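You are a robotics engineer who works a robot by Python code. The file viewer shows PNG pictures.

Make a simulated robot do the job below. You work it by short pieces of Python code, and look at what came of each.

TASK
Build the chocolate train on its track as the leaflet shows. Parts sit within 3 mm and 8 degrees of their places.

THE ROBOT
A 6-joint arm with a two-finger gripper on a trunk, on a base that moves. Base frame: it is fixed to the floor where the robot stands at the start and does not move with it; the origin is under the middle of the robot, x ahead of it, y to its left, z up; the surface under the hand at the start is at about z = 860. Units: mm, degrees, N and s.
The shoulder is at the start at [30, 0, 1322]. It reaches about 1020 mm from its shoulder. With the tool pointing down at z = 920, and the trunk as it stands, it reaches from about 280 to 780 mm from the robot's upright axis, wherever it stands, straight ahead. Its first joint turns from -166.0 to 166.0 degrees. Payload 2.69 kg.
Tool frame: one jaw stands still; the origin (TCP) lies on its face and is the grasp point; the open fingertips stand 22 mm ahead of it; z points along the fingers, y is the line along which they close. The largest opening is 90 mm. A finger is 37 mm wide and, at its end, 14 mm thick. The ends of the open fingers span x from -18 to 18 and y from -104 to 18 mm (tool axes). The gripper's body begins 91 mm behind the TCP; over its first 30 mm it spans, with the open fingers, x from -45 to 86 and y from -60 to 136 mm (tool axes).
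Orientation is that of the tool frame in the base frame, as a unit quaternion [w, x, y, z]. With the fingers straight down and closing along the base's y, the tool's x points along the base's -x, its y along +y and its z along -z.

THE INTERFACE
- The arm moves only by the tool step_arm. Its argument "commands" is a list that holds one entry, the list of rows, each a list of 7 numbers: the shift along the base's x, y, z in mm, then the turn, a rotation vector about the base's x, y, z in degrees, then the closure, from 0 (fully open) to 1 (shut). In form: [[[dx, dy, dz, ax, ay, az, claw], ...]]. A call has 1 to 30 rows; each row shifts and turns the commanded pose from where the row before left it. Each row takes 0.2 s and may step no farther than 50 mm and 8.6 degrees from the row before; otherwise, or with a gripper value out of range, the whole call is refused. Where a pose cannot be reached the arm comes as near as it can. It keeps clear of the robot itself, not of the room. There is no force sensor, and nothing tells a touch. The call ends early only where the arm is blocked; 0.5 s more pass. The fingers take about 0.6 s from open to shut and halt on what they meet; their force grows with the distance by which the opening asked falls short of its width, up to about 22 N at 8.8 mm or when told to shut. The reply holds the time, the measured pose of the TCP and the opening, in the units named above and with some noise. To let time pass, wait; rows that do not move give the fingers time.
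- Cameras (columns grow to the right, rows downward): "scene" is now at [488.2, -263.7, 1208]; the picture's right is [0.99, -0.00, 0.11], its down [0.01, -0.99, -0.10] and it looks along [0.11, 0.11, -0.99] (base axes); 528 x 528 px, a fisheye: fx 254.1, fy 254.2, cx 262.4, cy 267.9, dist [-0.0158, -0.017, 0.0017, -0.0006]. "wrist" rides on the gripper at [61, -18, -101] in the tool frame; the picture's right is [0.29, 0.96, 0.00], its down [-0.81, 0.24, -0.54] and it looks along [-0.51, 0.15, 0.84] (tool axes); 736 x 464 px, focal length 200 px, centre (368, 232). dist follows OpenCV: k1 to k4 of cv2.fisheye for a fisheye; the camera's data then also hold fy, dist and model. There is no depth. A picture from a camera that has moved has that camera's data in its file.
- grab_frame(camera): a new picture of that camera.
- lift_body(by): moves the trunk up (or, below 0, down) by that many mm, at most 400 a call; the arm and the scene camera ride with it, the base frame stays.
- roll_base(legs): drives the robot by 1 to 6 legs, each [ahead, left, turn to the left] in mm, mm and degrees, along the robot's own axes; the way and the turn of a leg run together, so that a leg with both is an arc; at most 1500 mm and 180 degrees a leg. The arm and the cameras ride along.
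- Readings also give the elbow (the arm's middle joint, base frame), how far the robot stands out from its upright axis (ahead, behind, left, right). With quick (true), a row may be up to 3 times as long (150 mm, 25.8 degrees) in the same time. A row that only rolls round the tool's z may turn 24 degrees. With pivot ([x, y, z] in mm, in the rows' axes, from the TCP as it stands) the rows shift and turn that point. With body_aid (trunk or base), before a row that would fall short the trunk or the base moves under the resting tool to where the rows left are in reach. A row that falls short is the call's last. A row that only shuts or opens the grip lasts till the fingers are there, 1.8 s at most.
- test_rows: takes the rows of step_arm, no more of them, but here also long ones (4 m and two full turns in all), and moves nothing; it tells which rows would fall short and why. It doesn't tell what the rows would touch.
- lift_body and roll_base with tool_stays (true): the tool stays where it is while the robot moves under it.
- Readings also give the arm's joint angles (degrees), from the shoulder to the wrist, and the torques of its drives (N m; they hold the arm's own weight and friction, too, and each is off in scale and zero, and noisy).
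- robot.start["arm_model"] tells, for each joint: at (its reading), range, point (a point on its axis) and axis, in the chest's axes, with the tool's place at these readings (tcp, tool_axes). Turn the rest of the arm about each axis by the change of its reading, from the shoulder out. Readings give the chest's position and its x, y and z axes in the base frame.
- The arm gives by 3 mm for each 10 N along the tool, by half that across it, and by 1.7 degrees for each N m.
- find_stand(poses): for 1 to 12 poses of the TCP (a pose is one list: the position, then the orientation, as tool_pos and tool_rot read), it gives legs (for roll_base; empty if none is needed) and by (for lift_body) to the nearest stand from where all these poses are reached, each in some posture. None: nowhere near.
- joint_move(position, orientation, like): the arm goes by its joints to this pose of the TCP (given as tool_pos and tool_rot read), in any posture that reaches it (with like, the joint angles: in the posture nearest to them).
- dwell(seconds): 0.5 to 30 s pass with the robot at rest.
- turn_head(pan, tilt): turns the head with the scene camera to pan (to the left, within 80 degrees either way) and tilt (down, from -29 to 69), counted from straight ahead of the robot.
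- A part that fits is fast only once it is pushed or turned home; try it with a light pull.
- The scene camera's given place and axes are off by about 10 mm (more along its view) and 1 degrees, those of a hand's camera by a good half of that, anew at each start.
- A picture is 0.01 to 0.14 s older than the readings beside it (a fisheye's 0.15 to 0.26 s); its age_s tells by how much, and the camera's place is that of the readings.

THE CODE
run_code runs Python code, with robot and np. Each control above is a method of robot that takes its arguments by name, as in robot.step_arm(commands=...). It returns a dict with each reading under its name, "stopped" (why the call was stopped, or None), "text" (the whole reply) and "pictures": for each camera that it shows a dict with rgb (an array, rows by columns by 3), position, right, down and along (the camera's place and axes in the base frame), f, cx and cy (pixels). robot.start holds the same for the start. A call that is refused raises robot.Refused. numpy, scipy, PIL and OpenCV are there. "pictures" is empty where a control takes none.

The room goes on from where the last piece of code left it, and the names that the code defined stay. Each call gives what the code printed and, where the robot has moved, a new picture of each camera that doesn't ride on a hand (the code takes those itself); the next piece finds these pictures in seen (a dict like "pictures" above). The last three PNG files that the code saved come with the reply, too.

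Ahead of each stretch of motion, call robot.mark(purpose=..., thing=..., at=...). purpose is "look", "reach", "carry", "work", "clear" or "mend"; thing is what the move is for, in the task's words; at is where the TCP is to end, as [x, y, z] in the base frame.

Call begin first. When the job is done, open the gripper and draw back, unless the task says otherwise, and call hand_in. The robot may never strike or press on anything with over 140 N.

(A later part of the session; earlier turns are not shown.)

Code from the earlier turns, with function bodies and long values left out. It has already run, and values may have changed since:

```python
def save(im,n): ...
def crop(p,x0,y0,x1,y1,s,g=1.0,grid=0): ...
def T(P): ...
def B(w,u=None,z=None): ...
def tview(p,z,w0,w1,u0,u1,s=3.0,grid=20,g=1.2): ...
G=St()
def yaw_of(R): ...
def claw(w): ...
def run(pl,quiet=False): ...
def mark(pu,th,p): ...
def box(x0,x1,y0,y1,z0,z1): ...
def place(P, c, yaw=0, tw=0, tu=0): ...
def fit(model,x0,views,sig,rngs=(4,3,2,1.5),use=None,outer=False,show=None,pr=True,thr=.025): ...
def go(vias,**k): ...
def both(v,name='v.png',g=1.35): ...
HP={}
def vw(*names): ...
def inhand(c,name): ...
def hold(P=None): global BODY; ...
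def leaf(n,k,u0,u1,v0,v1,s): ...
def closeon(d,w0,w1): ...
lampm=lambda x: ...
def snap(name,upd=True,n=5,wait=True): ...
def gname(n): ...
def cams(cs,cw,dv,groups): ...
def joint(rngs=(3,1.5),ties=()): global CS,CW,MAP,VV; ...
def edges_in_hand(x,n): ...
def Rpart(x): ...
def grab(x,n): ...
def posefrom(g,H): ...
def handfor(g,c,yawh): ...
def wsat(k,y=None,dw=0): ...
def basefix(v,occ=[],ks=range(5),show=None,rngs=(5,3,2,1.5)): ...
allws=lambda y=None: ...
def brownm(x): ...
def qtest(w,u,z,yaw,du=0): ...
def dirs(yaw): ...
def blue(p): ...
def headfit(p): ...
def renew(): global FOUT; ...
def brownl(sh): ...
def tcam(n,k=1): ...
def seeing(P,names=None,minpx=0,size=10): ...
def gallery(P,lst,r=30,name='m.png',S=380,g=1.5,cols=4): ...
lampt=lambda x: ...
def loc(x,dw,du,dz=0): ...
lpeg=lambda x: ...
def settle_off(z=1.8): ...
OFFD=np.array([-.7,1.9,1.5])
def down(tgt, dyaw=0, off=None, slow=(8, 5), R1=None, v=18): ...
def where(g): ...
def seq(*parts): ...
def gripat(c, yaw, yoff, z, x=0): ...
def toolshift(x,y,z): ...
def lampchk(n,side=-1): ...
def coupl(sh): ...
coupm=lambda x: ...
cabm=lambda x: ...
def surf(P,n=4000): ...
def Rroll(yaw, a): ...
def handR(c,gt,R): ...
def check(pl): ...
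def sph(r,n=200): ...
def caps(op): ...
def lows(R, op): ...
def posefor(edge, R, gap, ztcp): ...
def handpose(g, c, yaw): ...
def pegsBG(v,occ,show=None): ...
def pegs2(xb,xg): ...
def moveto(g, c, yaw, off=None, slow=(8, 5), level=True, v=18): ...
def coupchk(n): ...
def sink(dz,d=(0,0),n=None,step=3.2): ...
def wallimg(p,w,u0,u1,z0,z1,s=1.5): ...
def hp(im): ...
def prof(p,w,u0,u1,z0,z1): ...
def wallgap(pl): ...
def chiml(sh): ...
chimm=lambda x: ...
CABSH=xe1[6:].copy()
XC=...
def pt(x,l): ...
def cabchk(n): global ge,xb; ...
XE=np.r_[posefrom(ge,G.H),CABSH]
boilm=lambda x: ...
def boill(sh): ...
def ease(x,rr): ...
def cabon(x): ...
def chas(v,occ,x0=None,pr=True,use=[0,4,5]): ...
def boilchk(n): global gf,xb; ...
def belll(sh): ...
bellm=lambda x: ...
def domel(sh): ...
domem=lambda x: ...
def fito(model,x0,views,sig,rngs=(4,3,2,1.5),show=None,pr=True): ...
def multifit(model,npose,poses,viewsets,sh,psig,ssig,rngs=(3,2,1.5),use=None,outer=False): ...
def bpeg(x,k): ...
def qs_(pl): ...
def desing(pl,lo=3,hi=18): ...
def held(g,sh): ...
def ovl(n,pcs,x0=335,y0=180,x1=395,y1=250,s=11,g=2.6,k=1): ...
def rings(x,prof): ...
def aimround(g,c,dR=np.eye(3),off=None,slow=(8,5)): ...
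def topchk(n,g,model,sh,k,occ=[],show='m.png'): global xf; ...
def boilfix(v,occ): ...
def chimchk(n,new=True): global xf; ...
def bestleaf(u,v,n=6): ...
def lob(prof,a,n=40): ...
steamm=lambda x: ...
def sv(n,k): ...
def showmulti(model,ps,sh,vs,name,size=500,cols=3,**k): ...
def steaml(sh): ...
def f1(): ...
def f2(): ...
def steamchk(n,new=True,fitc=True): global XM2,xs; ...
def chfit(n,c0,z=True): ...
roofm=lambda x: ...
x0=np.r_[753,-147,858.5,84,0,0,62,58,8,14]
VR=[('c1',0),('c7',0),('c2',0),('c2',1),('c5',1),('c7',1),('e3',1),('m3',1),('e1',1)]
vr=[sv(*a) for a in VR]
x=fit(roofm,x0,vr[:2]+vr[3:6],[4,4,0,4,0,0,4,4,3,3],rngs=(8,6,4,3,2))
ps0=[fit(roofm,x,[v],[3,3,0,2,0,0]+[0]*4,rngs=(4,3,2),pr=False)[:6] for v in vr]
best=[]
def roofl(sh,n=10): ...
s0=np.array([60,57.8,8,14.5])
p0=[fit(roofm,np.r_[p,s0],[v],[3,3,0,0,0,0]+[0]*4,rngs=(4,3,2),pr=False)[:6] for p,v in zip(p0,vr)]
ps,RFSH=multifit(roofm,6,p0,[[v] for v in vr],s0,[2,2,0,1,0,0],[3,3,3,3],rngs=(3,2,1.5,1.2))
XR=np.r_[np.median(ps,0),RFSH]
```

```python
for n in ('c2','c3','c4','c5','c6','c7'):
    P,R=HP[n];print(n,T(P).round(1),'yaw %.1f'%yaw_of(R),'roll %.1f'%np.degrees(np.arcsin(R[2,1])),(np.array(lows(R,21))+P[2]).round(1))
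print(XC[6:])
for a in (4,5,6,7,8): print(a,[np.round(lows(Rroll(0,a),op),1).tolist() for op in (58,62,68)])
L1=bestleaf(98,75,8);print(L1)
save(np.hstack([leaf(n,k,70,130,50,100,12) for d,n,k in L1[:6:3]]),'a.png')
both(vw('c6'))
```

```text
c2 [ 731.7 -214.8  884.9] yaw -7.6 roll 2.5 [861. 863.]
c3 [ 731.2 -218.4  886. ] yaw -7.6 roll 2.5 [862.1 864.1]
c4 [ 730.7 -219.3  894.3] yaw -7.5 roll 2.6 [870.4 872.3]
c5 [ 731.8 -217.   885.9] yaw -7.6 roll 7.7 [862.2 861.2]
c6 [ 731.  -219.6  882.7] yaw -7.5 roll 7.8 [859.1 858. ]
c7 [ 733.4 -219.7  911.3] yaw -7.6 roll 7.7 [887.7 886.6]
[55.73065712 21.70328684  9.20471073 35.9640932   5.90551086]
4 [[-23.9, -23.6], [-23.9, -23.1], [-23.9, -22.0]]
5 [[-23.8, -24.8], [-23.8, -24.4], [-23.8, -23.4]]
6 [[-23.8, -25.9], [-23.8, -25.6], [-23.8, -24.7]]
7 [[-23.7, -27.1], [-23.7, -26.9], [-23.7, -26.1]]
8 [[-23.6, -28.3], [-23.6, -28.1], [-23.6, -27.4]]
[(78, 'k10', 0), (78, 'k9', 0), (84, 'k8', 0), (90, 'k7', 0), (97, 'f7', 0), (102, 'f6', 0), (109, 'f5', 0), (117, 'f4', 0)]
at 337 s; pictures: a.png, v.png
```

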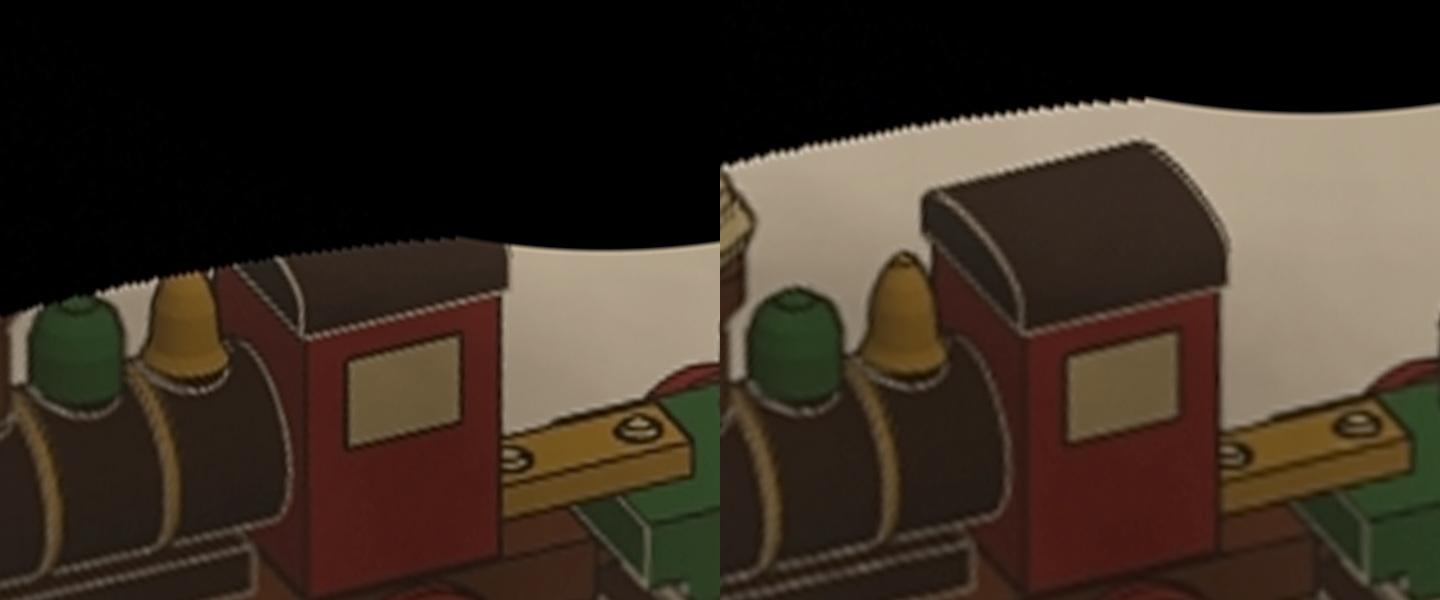

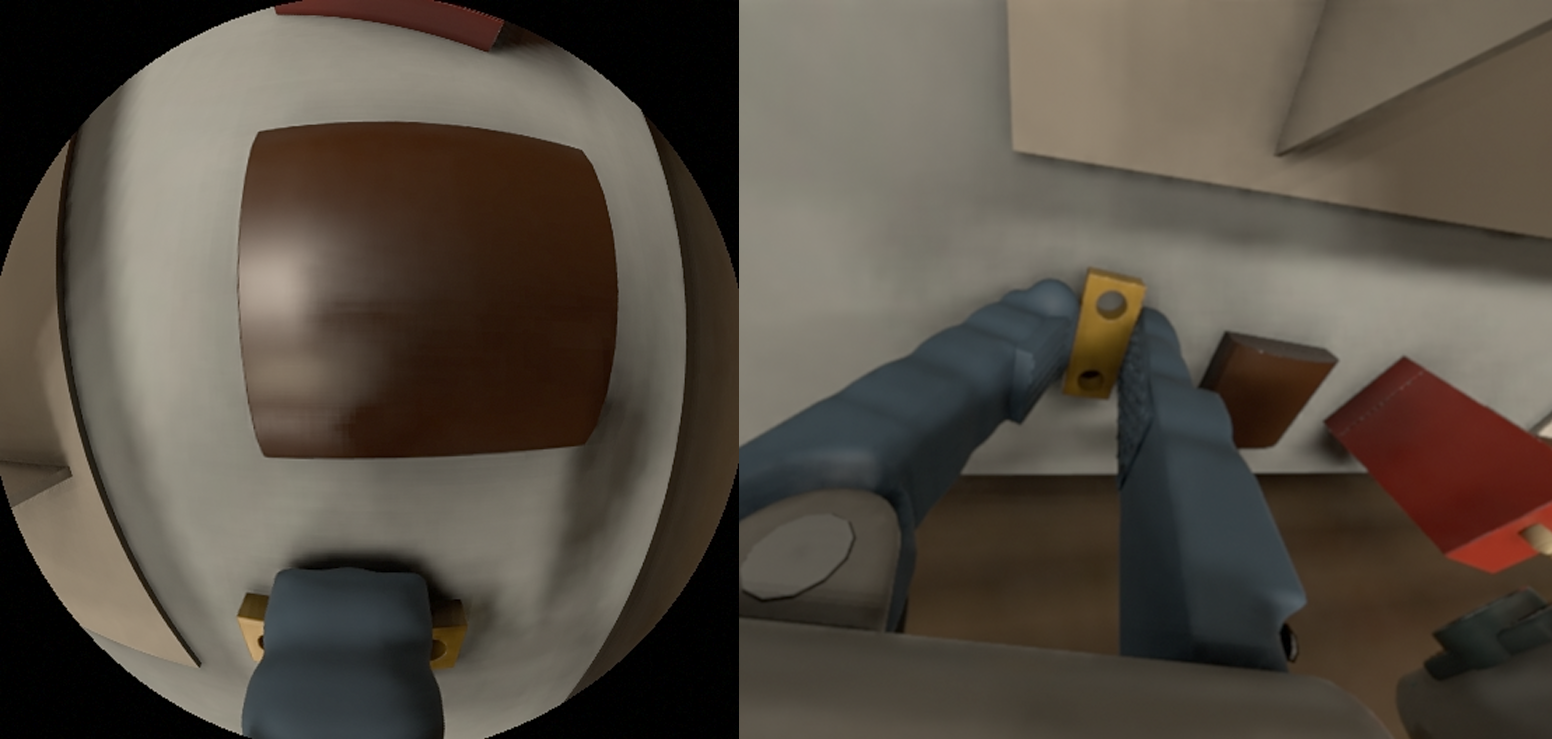

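```python
hold(None)
AR=5.5;YR=XR[3]-90;RR=Rroll(YR,AR)
def roofedge(x): return pt(x,[x[7]/2,0,x[8]])   # top of the eave on the +u side
print(XR[:4].round(1),roofedge(XR).round(1))
zg=858.7+.3-lows(RR,58)[1]
hg=posefor(roofedge(XR),RR,4,zg);hv=hg+[0,0,50];print(hg,hv)
dpad=G.H[1]@np.array([0,1.,0])
def f1(): return [(G.P,G.R,claw(33)),(G.P+dpad*1,G.R,claw(38)),(G.P+dpad*2,G.R,claw(38))]
def f2():
    G.off=B(*OFFD);h=T(G.P)+OFFD
    return go([(h[0],h[1],1135),(540,45,1200),(752,-105,1200),(hv[0],hv[1],1040),hv],yaw=YR,R1=RR,width=69,yspan=(.12,.55),rspan=(.6,.9),cspan=(.15,.7),rad=60,vstart=(8,14),vend=(18,10))
o0=G.off.copy();pa,pb=seq(f1,f2);G.off=o0
ok=check(pa+pb);print(wallgap(pb));print(np.round([np.r_[T(p),yaw_of(R),np.degrees(np.arcsin(R[2,1])),90*(1-c)] for p,R,c in pa+pb]).astype(int).tolist());print(qs_(pb))
```

```text
[ 754.8 -145.5  858.5   84.7] [ 757.5 -116.6  866.9]
[ 757.67555    -114.26925419  884.34243129] [ 757.67555    -114.26925419  934.34243129]
rows 26 hand-leaflet 42 arm axis-leaflet 131 ikerr 0.0 max|q4| 9 q end [26. 89. 52.  9. 40. -9.] | every row is in reach
21
[[369, 138, 1056, -56, 0, 33], [370, 139, 1056, -56, 0, 38], [371, 139, 1056, -56, 0, 38], [371, 139, 1064, -56, 0, 38], [371, 139, 1085, -56, 0, 38], [380, 134, 1117, -56, 0, 38], [405, 120, 1145, -56, 0, 38], [438, 101, 1159, -51, 0, 38], [471, 82, 1172, -44, 0, 40], [505, 63, 1184, -37, 0, 43], [539, 43, 1193, -29, 0, 47], [572, 21, 1198, -22, 0, 51], [605, -3, 1198, -15, 0, 56], [639, -26, 1198, -8, 0, 60], [672, -50, 1198, -5, 0, 64], [705, -73, 1198, -5, 0, 67], [736, -96, 1188, -5, 1, 69], [753, -109, 1155, -5, 2, 69], [756, -112, 1115, -5, 3, 69], [757, -114, 1074, -5, 4, 69], [758, -115, 1034, -5, 5, 69], [758, -116, 994, -5, 5, 69], [758, -116, 965, -5, 5, 69], [758, -116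, 950, -5, 5, 69], [758, -116, 940, -5, 5, 69], [758, -116, 933, -5, 5, 69]]
[[134, -1, -8, 91], [136, -2, -5, 91], [137, -7, -1, 95], [136, 2, 4, 82], [133, 1, 9, 74], [129, 1, 13, 62], [125, 0, 18, 51], [120, 0, 22, 41], [114, 0, 26, 30], [109, 0, 29, 20], [102, 0, 33, 10], [95, 0, 37, 5], [88, 0, 41, 3], [80, 1, 45, 0], [74, 2, 45, -2], [71, 5, 43, -5], [68, 7, 42, -7], [65, 8, 40, -9], [61, 9, 40, -9], [57, 9, 39, -9], [55, 9, 39, -9], [53, 9, 40, -9], [52, 9, 40, -9]]
at 337 s; pictures: scene
```

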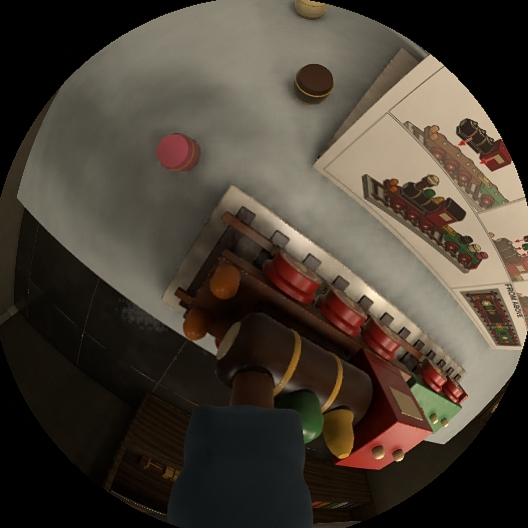

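```python
p=T(G.H[0]+2*dpad);mark('clear','steam puff',p);run(pa,quiet=True)
mark('reach','roof',hv);run(pb)
v=snap('t1');XR1=fit(roofm,XR,v,[3,3,2,3,0,0,0,0,0,0],rngs=(4,3,2,1.5),show='m.png')
for k in (0,1): fit(roofm,XR1,[v[k]],[3,3,0,3,0,0]+[0]*4,rngs=(2,1.5))
fit(roofm,XR1,v,[3,3,2,3,0,0,2,2,2,2],rngs=(2,1.5));both(v)
```

```text
t 344.0 cmd [ 758.4 -116.2  932.8] meas-cmd [-0.5  1.3  2.6] rot [-0.26  0.35 -0.39] grip 69.2 q [25.9, 87.4, 0.0, 54.7, 8.5, 38.5, -8.2] tq [-1.69, -35.42, 2.43, -6.0, 0.23, 0.2, -0.42] chest [42.2, -80.3, 1465.8]
t1 hand [ 758.5 -115.2  935.3] off [0.1 1.  2.4] yaw -5.76 tilt [ 5.2  -0.31] spread 1.3 head [-0.01 -0.03] 49
[754.9, -146.2, 858.6, 85.1, 0.0, 0.0, 59.0, 58.0, 8.4, 16.0] n [112, 249] med [0.18, 0.4]
[754.9, -146.5, 858.6, 84.8, 0.0, 0.0, 59.0, 58.0, 8.4, 16.0] n [109] med [0.18]
[754.9, -145.5, 858.6, 84.9, 0.0, 0.0, 59.0, 58.0, 8.4, 16.0] n [245] med [0.24]
[754.8, -146.0, 858.7, 84.7, 0.0, 0.0, 58.3, 57.1, 7.5, 17.2] n [112, 246] med [0.12, 0.09]
at 345 s; pictures: scene, m.png, v.png
```

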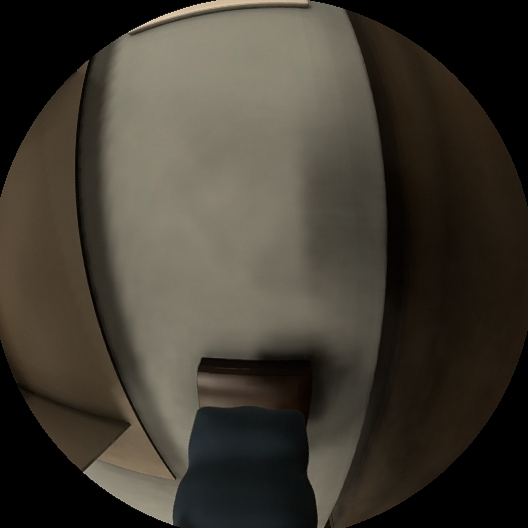

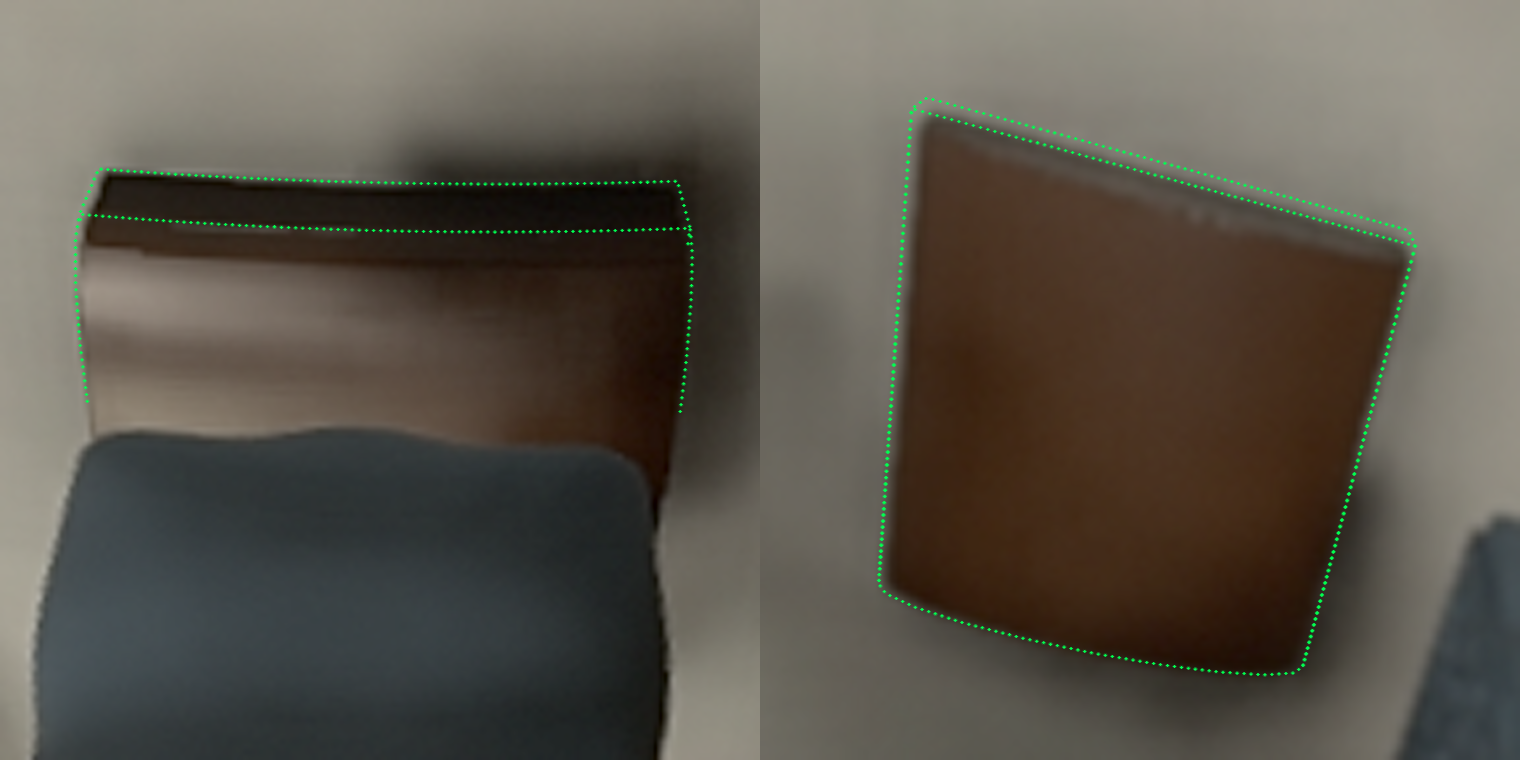

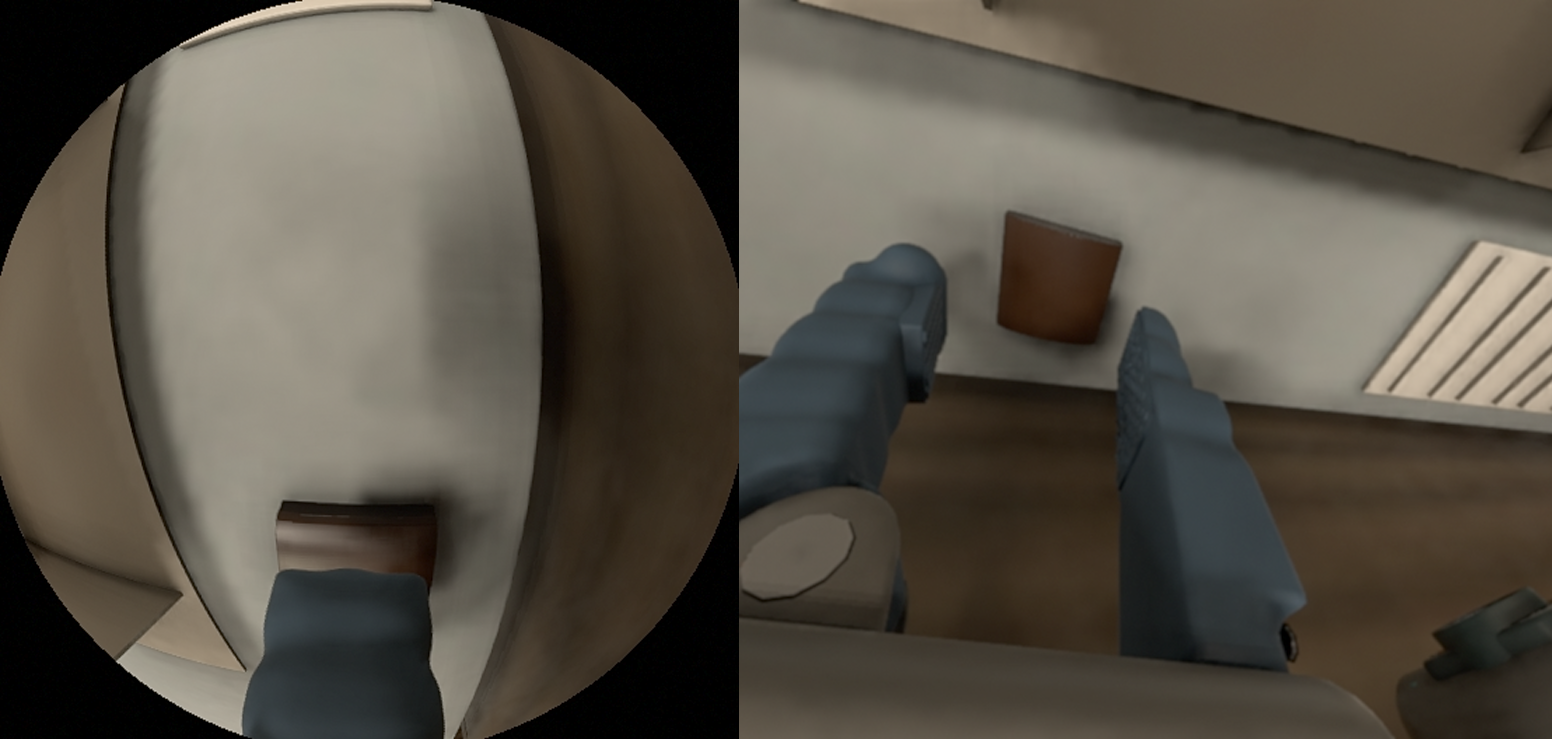

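```python
XR1=fit(roofm,np.r_[XR1[:6],58.6,57.5,8,16.4],v,[3,3,2,3,0,0,0,0,0,0],rngs=(2,1.5));RFSH=XR1[6:].copy()
YR=XR1[3]-90;RR=Rroll(YR,AR);Rc=RR@G.H[1].T@G.R
zg=XR1[2]+.3-lows(RR,57)[1];tg=posefor(roofedge(XR1),RR,3.2,zg+1.2);print(tg)
pl=down(tg,dyaw=(yaw_of(Rc)-yaw_of(G.R)+180)%360-180,R1=Rc,off=(-.2,1.3,2.4));print(np.round([np.r_[T(p),yaw_of(R),90*(1-c)] for p,R,c in pl],1).tolist())
if check(pl):
    mark('reach','roof',tg);run(pl)
    v=snap('t2');XR2=fit(roofm,XR1,v,[3,3,2,3,0,0]+[0]*4,rngs=(3,2,1.5),show='m.png');print(inhand(roofedge(XR2),'t2').round(2),(np.array(lows(G.H[1],57))+G.H[0][2]).round(1));both(v)
```

```text
[754.9, -145.9, 858.8, 85.0, 0.0, 0.0, 58.6, 57.5, 8.0, 16.4] n [112, 248] med [0.11, 0.27]
[ 757.4965699  -115.88917115  885.75451081]
[[758.2, -116.4, 927.7, -5.2, 69.0], [757.8, -117.0, 915.8, -4.8, 69.0], [757.7, -117.2, 900.9, -4.6, 69.0], [757.7, -117.2, 892.0, -4.6, 69.0], [757.7, -117.2, 887.4, -4.6, 69.0], [757.7, -117.2, 883.4, -4.6, 69.0]]
rows 6 hand-leaflet 64 arm axis-leaflet 97 ikerr 0.0 max|q4| 9 q end [ 26.  97.  43.   9.  41. -10.] | every row is in reach
t 346.1 cmd [ 757.7 -117.2  883.4] meas-cmd [-0.9  2.3  0.8] rot [-0.51  0.31 -0.34] grip 69.2 q [26.0, 95.4, 0.0, 45.5, 8.4, 39.5, -8.9] tq [-2.03, -35.51, 2.19, -6.25, 0.34, 0.14, -0.38] chest [42.1, -80.3, 1465.8]
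t2 hand [ 757.2 -115.3  884.3] off [-0.5  1.9  0.9] yaw -4.92 tilt [ 5.22 -0.56] spread 1.3 head [ 0.01 -0.01] 43
[755.0, -145.0, 858.3, 85.4, 0.0, 0.0, 58.6, 57.5, 8.0, 16.4] n [60, 237] med [0.68, 0.22]
[-0.19 -2.73 17.85] [860.5 859.2]
at 347 s; pictures: scene, m.png, v.png
```

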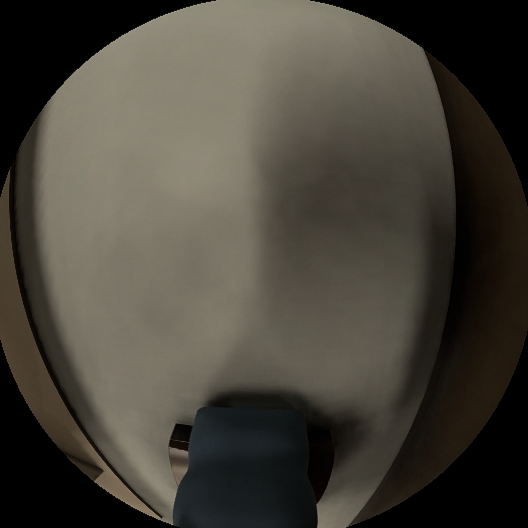

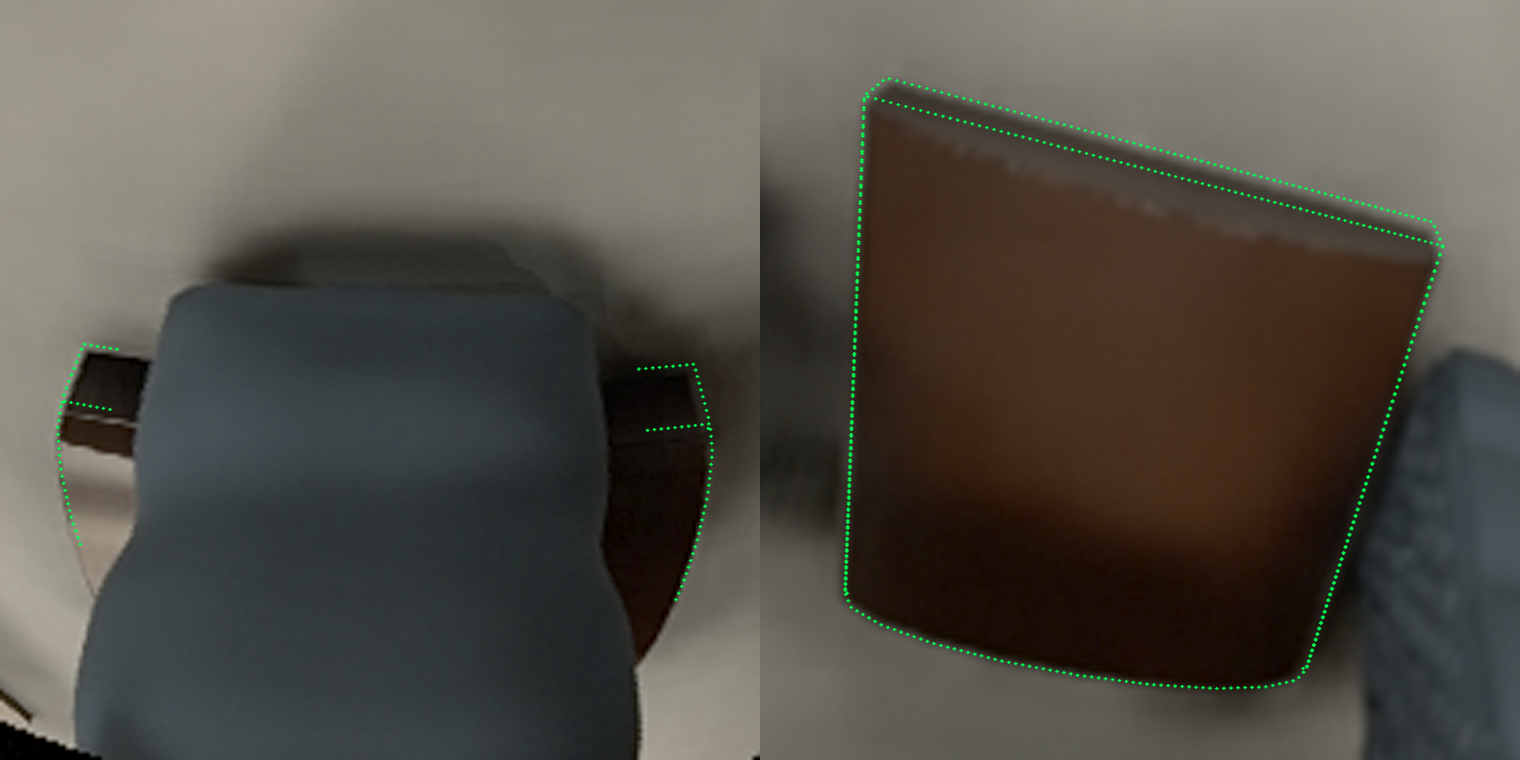

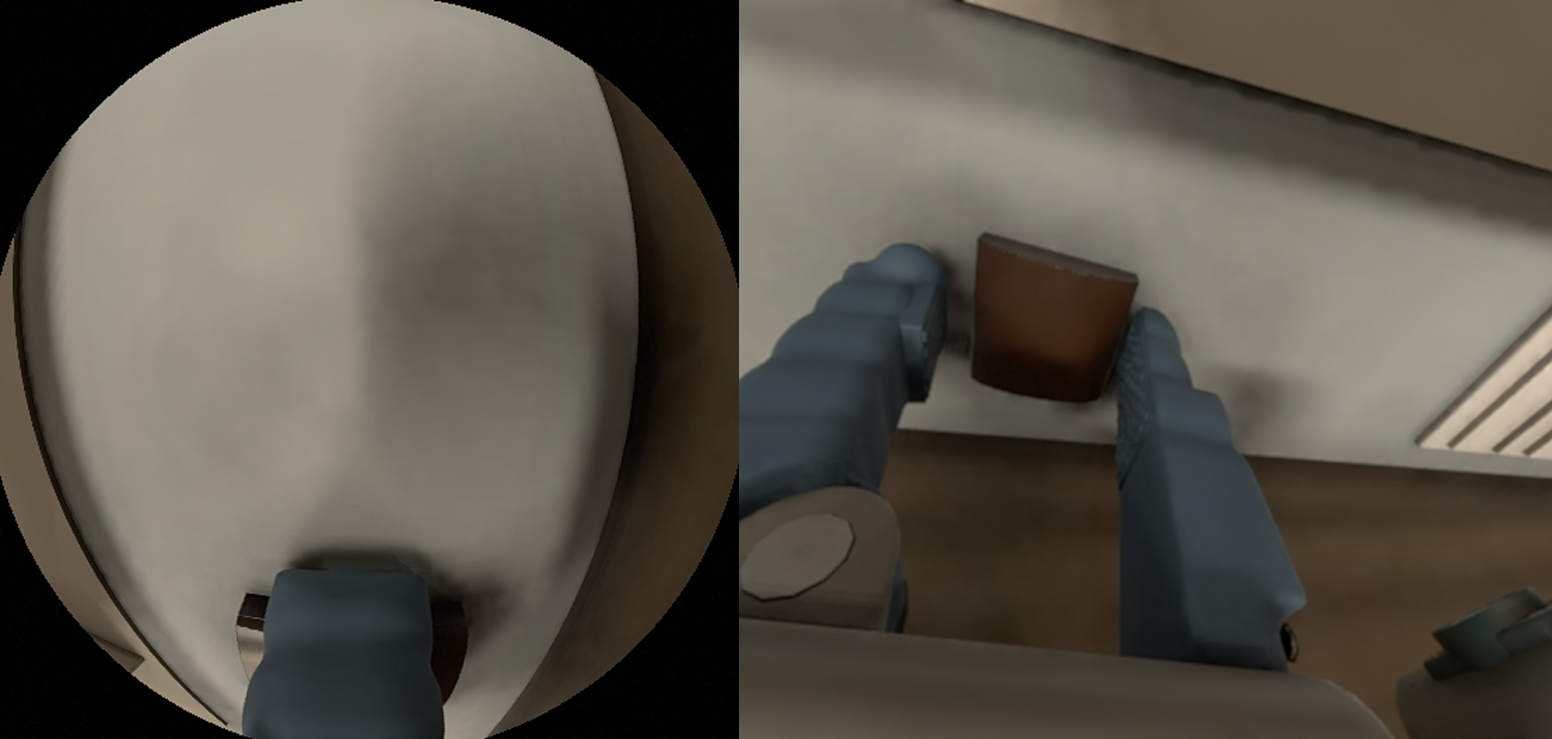

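```python
dy=G.H[1][:,1].copy();dy[2]=0;dy/=np.linalg.norm(dy);d=-3.4*dy+[0,0,-.3]
mark('reach','roof',T(G.H[0]+d));closeon(d,65,51)
v=snap('t3');XR3=fit(roofm,XR2,v,[3,3,2,3,2,2]+[0]*4,rngs=(3,2,1.5),show='m.png');print(inhand(roofedge(XR3),'t3').round(2),(np.array(lows(G.H[1],57))+G.H[0][2]).round(1));both(v)
```

```text
t 348.0 cmd [ 757.4 -120.6  883.1] meas-cmd [-0.3  0.6  0.2] rot [-0.17  0.35 -0.09] grip 57.2 q [26.5, 95.7, 0.0, 44.8, 8.7, 40.0, -9.8] tq [-1.2, -34.81, 2.12, -6.84, 0.28, 0.31, -0.41] chest [42.1, -80.4, 1465.7]
t3 hand [ 757.2 -119.4  883.9] off [-0.2  1.2  0.9] yaw -4.78 tilt [ 5.57 -0.48] spread 1.0 head [ 0.01 -0.01] 47
[755.7, -145.9, 858.4, 85.8, 0.9, 1.6, 58.6, 57.5, 8.0, 16.4] n [51, 192] med [0.36, 0.15]
[-0.6   0.38 17.27] [860.1 858.4]
at 349 s; pictures: scene, m.png, v.png
```

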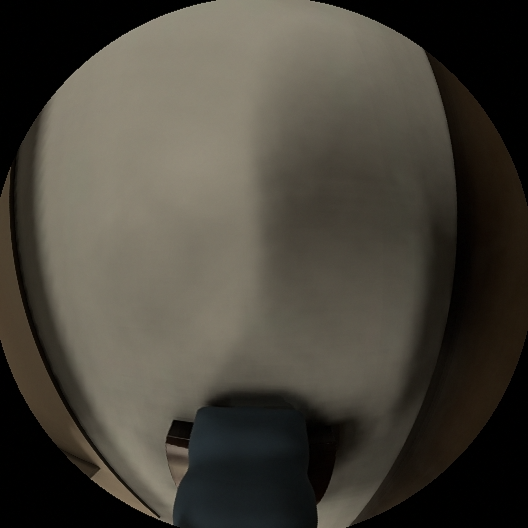

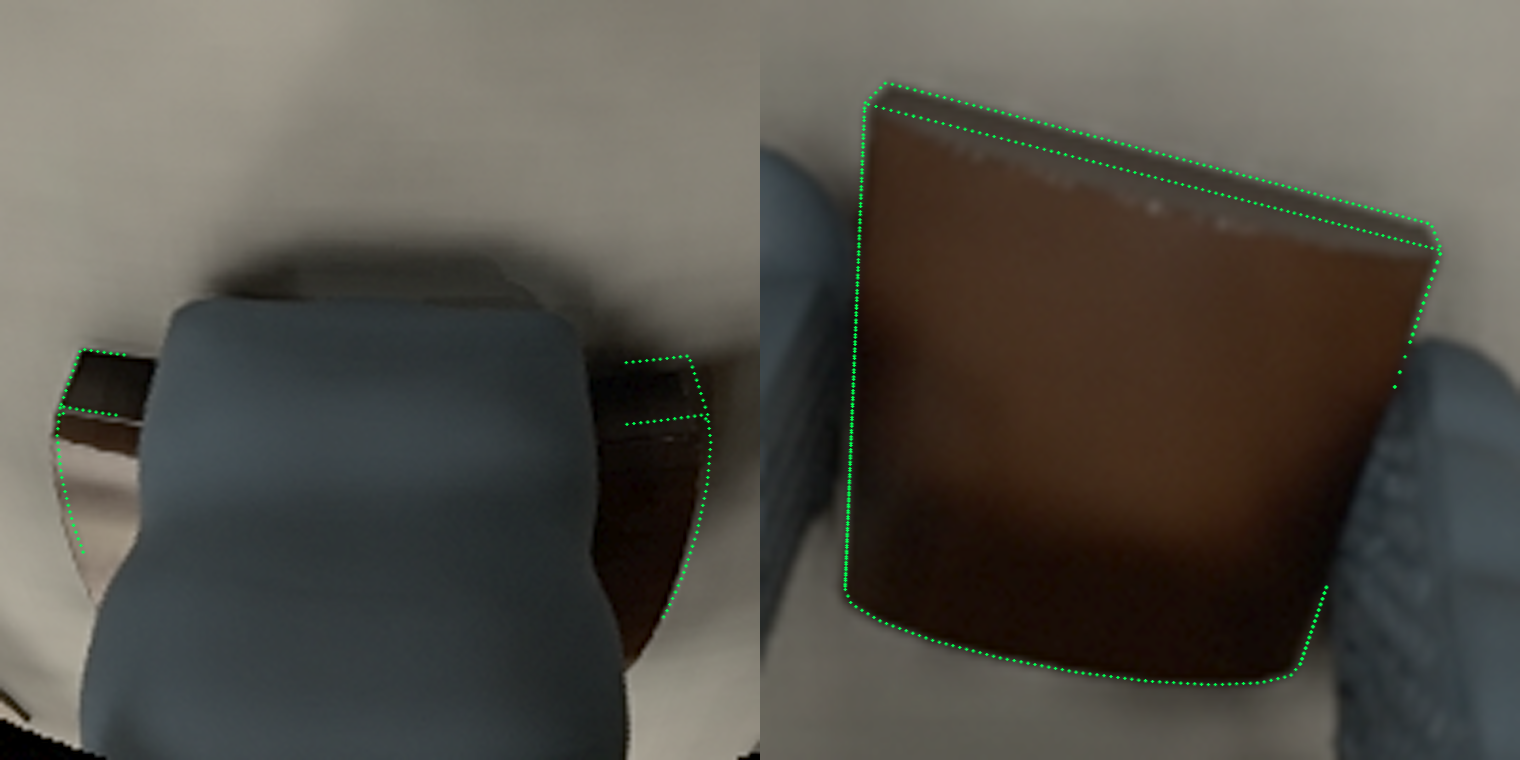

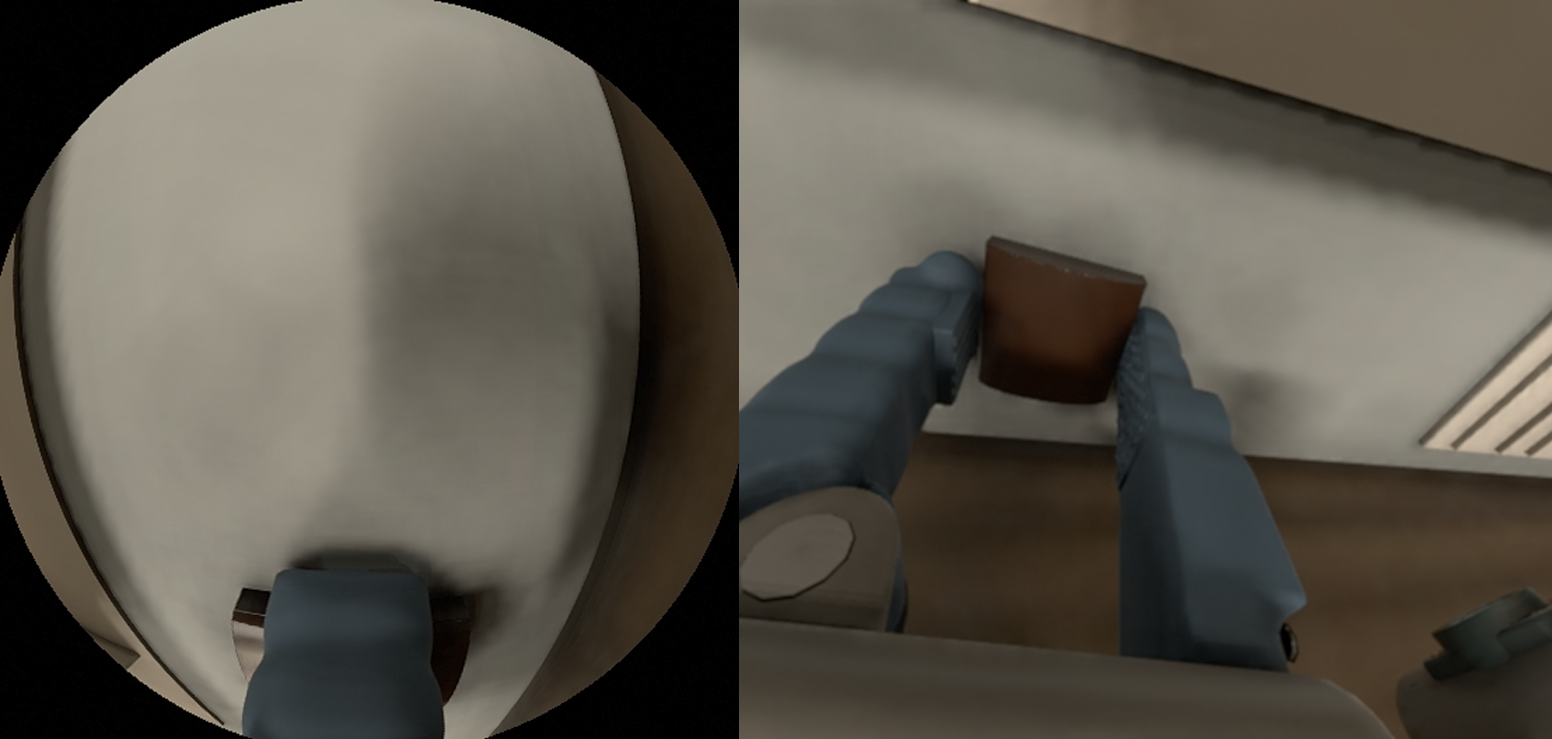

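```python
p=T(G.H[0]);mark('carry','roof',p+[0,0,32])
run([(G.P+[0,0,z],G.R,G.c) for z in (3,10,21,32)])
v=snap('t4');gr=grab(np.r_[XR3[:4],0,0],'t3');x0=np.r_[posefrom(gr,G.H),RFSH]
XR4=fit(roofm,x0,v,[3,3,2,3,2,2]+[0]*4,rngs=(3,2,1.5),show='m.png');print(gr[0].round(2),inhand(XR4,'t4').round(2))
save(np.vstack([np.hstack([crop(vw(n)[0],150,400,360,520,3.5,2.2) for n in('t3','t4')]),np.hstack([crop(vw(n)[1],220,135,430,255,3.5,2.2) for n in('t3','t4')])]),'a.png')
```

```text
t 349.8 cmd [ 757.4 -120.6  915.1] meas-cmd [-0.5  1.4 -1.4] rot [-0.17  0.35 -0.23] grip 57.2 q [26.5, 90.3, 0.0, 51.7, 9.0, 38.5, -10.1] tq [-1.41, -35.43, 2.4, -6.85, 0.36, 0.27, -0.41] chest [42.1, -80.4, 1465.7]
t4 hand [ 756.6 -119.1  914.8] off [-0.8  1.5 -0.3] yaw -4.82 tilt [ 5.61 -0.46] spread 0.7 head [-0.   -0.02] 46
[754.7, -145.8, 889.4, 85.5, -0.0, 2.2, 58.6, 57.5, 8.0, 16.4] n [65, 193] med [0.58, 0.19]
[ -0.68 -28.94  22.81] [ -0.43 -29.15  22.59]
at 350 s; pictures: scene, m.png, a.png
```

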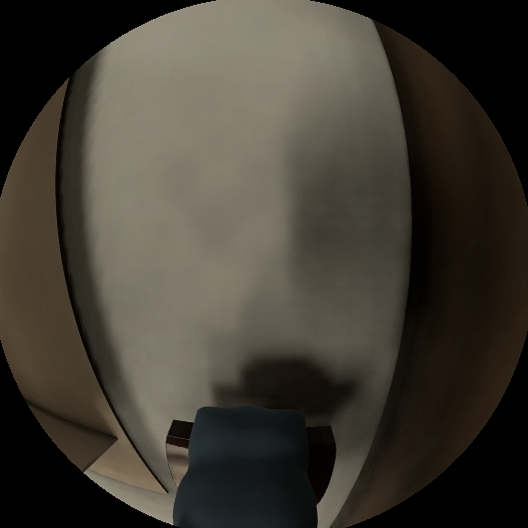

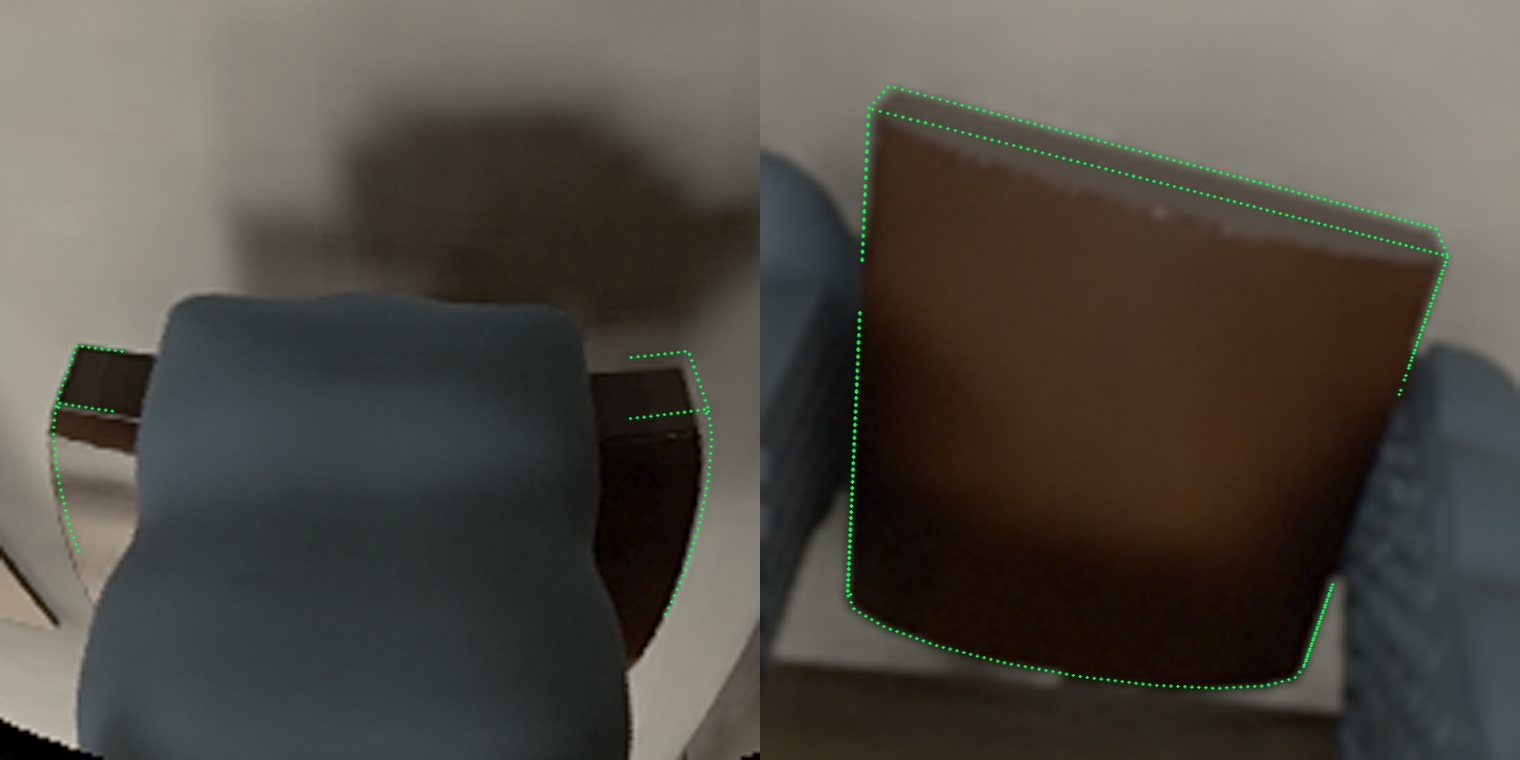

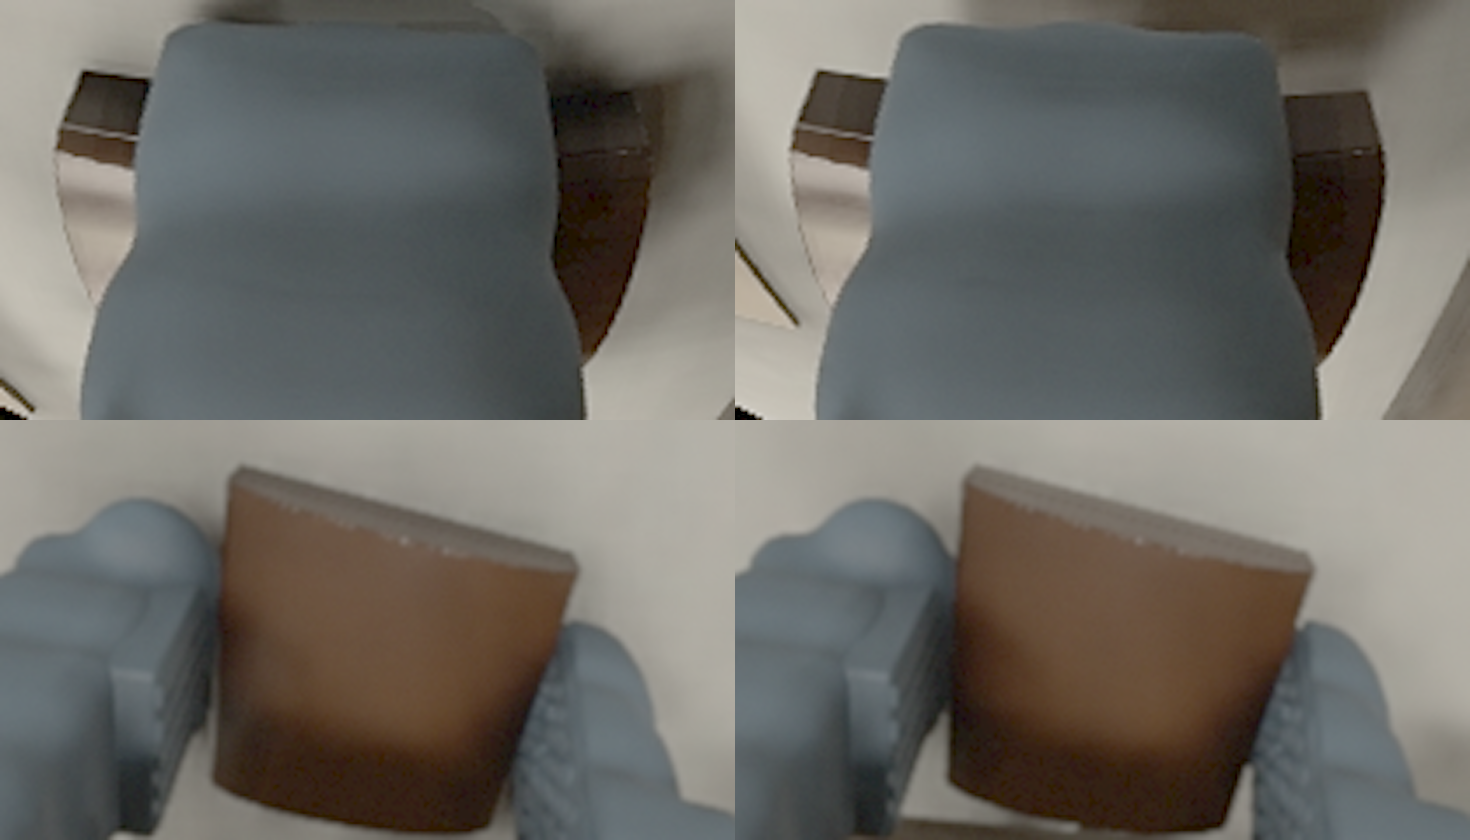

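```python
x0=np.r_[posefrom(gr,G.H),RFSH];x0[2]+=.3;x0[0]-=.5;x0[1]-=.3
XR4=fit(roofm,x0,v,[3,3,2,3,0,0,1,1,1,1],rngs=(6,4,3,2,1.5),show='m.png');print(inhand(XR4,'t4').round(2))
x=fit(roofm,XR4,v,[3,3,2,3,2,2,0,0,0,0],rngs=(2,1.5));print(inhand(x,'t4').round(2))
x=fit(roofm,XR4,v[:1],[3,3,2,0,0,0,0,0,0,0],rngs=(2,1.5));print(inhand(x,'t4').round(2))
x=fit(roofm,XR4,v[1:],[3,3,0,3,0,0,0,0,0,0],rngs=(2,1.5));print(inhand(x,'t4').round(2))
```

```text
[754.1, -145.9, 893.5, 85.2, 0.0, 0.0, 58.4, 56.7, 4.6, 13.0] n [68, 261] med [0.26, 0.13]
[  0.24 -28.86  18.54]
[754.1, -145.9, 893.3, 85.3, 0.6, -0.3, 58.4, 56.7, 4.6, 13.0] n [68, 258] med [0.21, 0.15]
[  0.19 -28.91  18.68]
[754.1, -146.3, 893.5, 85.2, 0.0, 0.0, 58.4, 56.7, 4.6, 13.0] n [67] med [0.27]
[  0.14 -29.26  18.52]
[754.0, -145.8, 893.5, 85.3, 0.0, 0.0, 58.4, 56.7, 4.6, 13.0] n [261] med [0.16]
[  0.33 -28.82  18.54]
at 350 s; pictures: m.png
```

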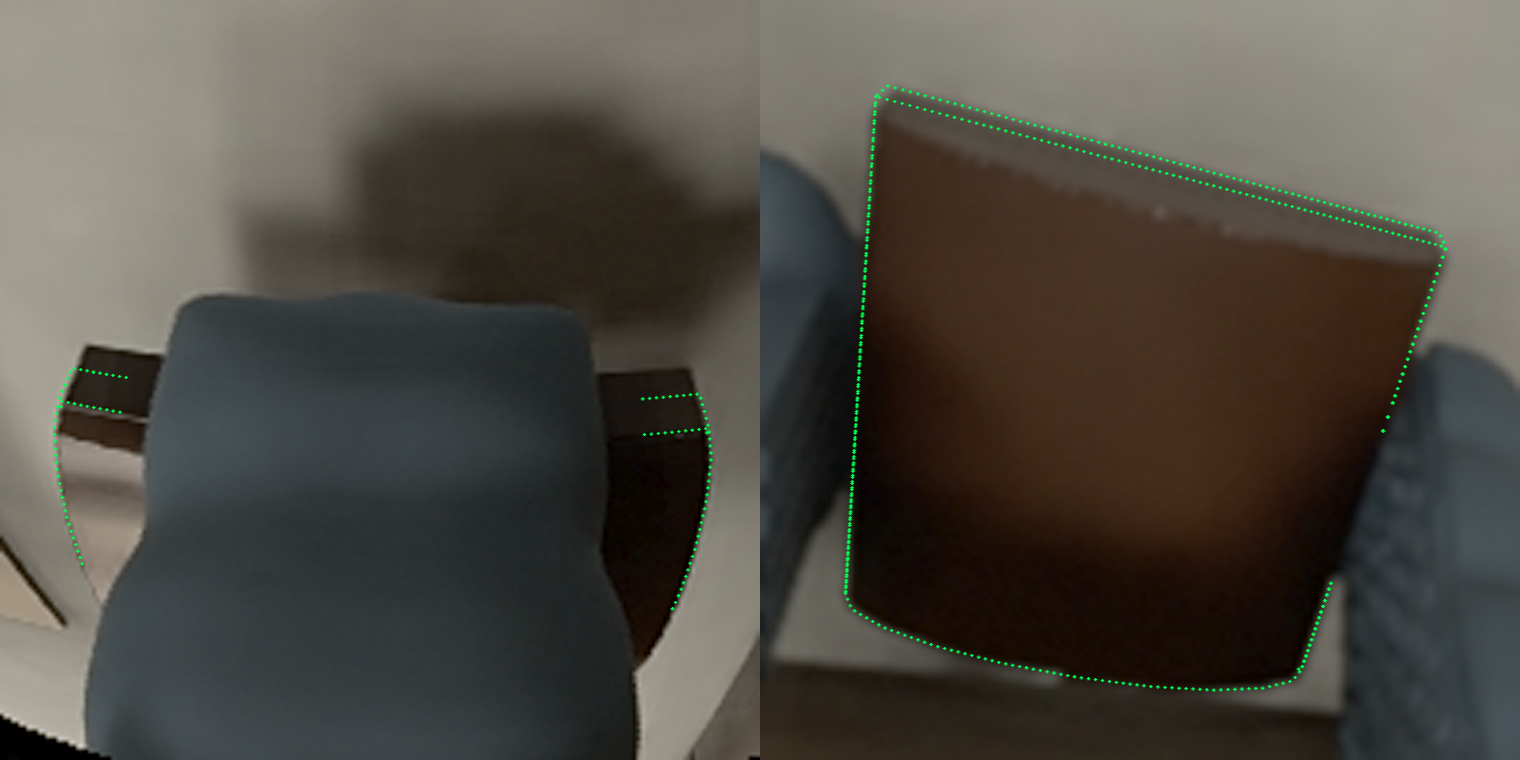

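```python
x0=np.r_[754.1,-145.9,890.0,85.2,0,0,58.4,56.8,8.3,16.6]
XR4=fit(roofm,x0,v,[3,3,2,3,0,0,1,1,1,1],rngs=(2,1.5,1.2),show='m.png');print(inhand(XR4,'t4').round(2))
x=fit(roofm,XR4,v,[3,3,2,3,2,2,0,0,0,0],rngs=(2,1.5));print(inhand(x,'t4').round(2))
RFSH=XR4[6:].copy();gr=grab(XR4,'t4')
P,R=HP['t4'];hold((np.vstack(roofm(XR4))-P)@R)
CT=pt(XE,[0,0,CABSH[2]]);print(CT)
hs,Rs=handpose(gr,CT+[0,0,34],0.);print(hs,yaw_of(Rs),qtest(*hs,-90))
G.off=B(*OFFD);h=T(G.P)+OFFD
pl=go([(h[0],h[1],1205),(560,-50,1205),(hs[0]+8,hs[1],1150),hs],yaw=yaw_of(Rs),R1=Rs,yspan=(.33,.85),rspan=(.33,.85),rad=60,vstart=(18,30),vend=(14,8))
pl=desing(pl)
ok=check(pl);print(wallgap(pl));print(np.round([np.r_[T(p),yaw_of(R),np.degrees(np.arcsin(R[2,1])),np.degrees(np.arcsin(R[2,0]))] for p,R,c in pl]).astype(int).tolist());print(qs_(pl))
```

```text
[754.4, -145.7, 890.1, 85.4, 0.0, 0.0, 57.6, 56.9, 8.1, 16.9] n [85, 201] med [0.18, 0.14]
[ -0.06 -29.04  21.88]
[754.3, -145.8, 890.2, 85.3, -0.2, 0.5, 57.6, 56.9, 8.1, 16.9] n [85, 202] med [0.25, 0.16]
[ -0.01 -29.06  21.84]
[ 355.02375556   21.50184731 1010.67129101]
[ 381.77983674   21.45731153 1069.29802147] -90.21952878587095 (array([  5.,  53., 140.,  -1., -13., 105.]), np.float64(0.0), 303)
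rows 25 hand-leaflet 42 arm axis-leaflet 124 ikerr 0.1 max|q4| 10 q end [  4.  54. 143.   3. -23. 102.] | every row is in reach
24
[[757, -121, 924, -5, 6, 0], [757, -121, 946, -5, 6, 0], [757, -121, 982, -5, 6, 0], [757, -121, 1024, -5, 6, 0], [757, -121, 1065, -5, 6, 0], [757, -121, 1107, -5, 6, 0], [757, -121, 1147, -5, 6, 0], [751, -118, 1177, -6, 6, 0], [730, -111, 1198, -11, 6, 0], [702, -101, 1203, -19, 6, 0], [673, -91, 1204, -27, 6, 0], [644, -81, 1204, -35, 6, 0], [615, -71, 1203, -43, 6, 0], [587, -61, 1202, -51, 6, 0], [558, -50, 1199, -59, 6, 0], [530, -39, 1193, -67, 5, -1], [503, -28, 1185, -75, 6, -1], [476, -16, 1176, -83, 6, 0], [449, -5, 1167, -89, 6, 1], [422, 6, 1156, -90, 5, 1], [396, 16, 1129, -90, 6, 0], [386, 19, 1100, -90, 6, 0], [384, 20, 1082, -90, 6, 0], [383, 20, 1074, -90, 6, 0], [382, 20, 1068, -90, 6, 0]]
[[51, 9, 39, -11], [55, 9, 39, -11], [60, 9, 39, -11], [65, 9, 40, -10], [68, 9, 41, -10], [71, 9, 43, -10], [73, 8, 46, -9], [75, 8, 46, -8], [82, 8, 44, -3], [90, 9, 39, 5], [97, 9, 35, 13], [104, 10, 30, 21], [110, 10, 26, 30], [116, 10, 21, 39], [122, 10, 17, 49], [127, 6, 12, 62], [132, 3, 8, 75], [136, 2, 4, 87], [140, -7, -1, 103], [143, 0, -6, 100], [146, 3, -13, 100], [145, 4, -18, 101], [144, 4, -21, 101], [144, 4, -22, 102], [143, 3, -23, 102]]
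at 350 s; pictures: scene, m.png
```

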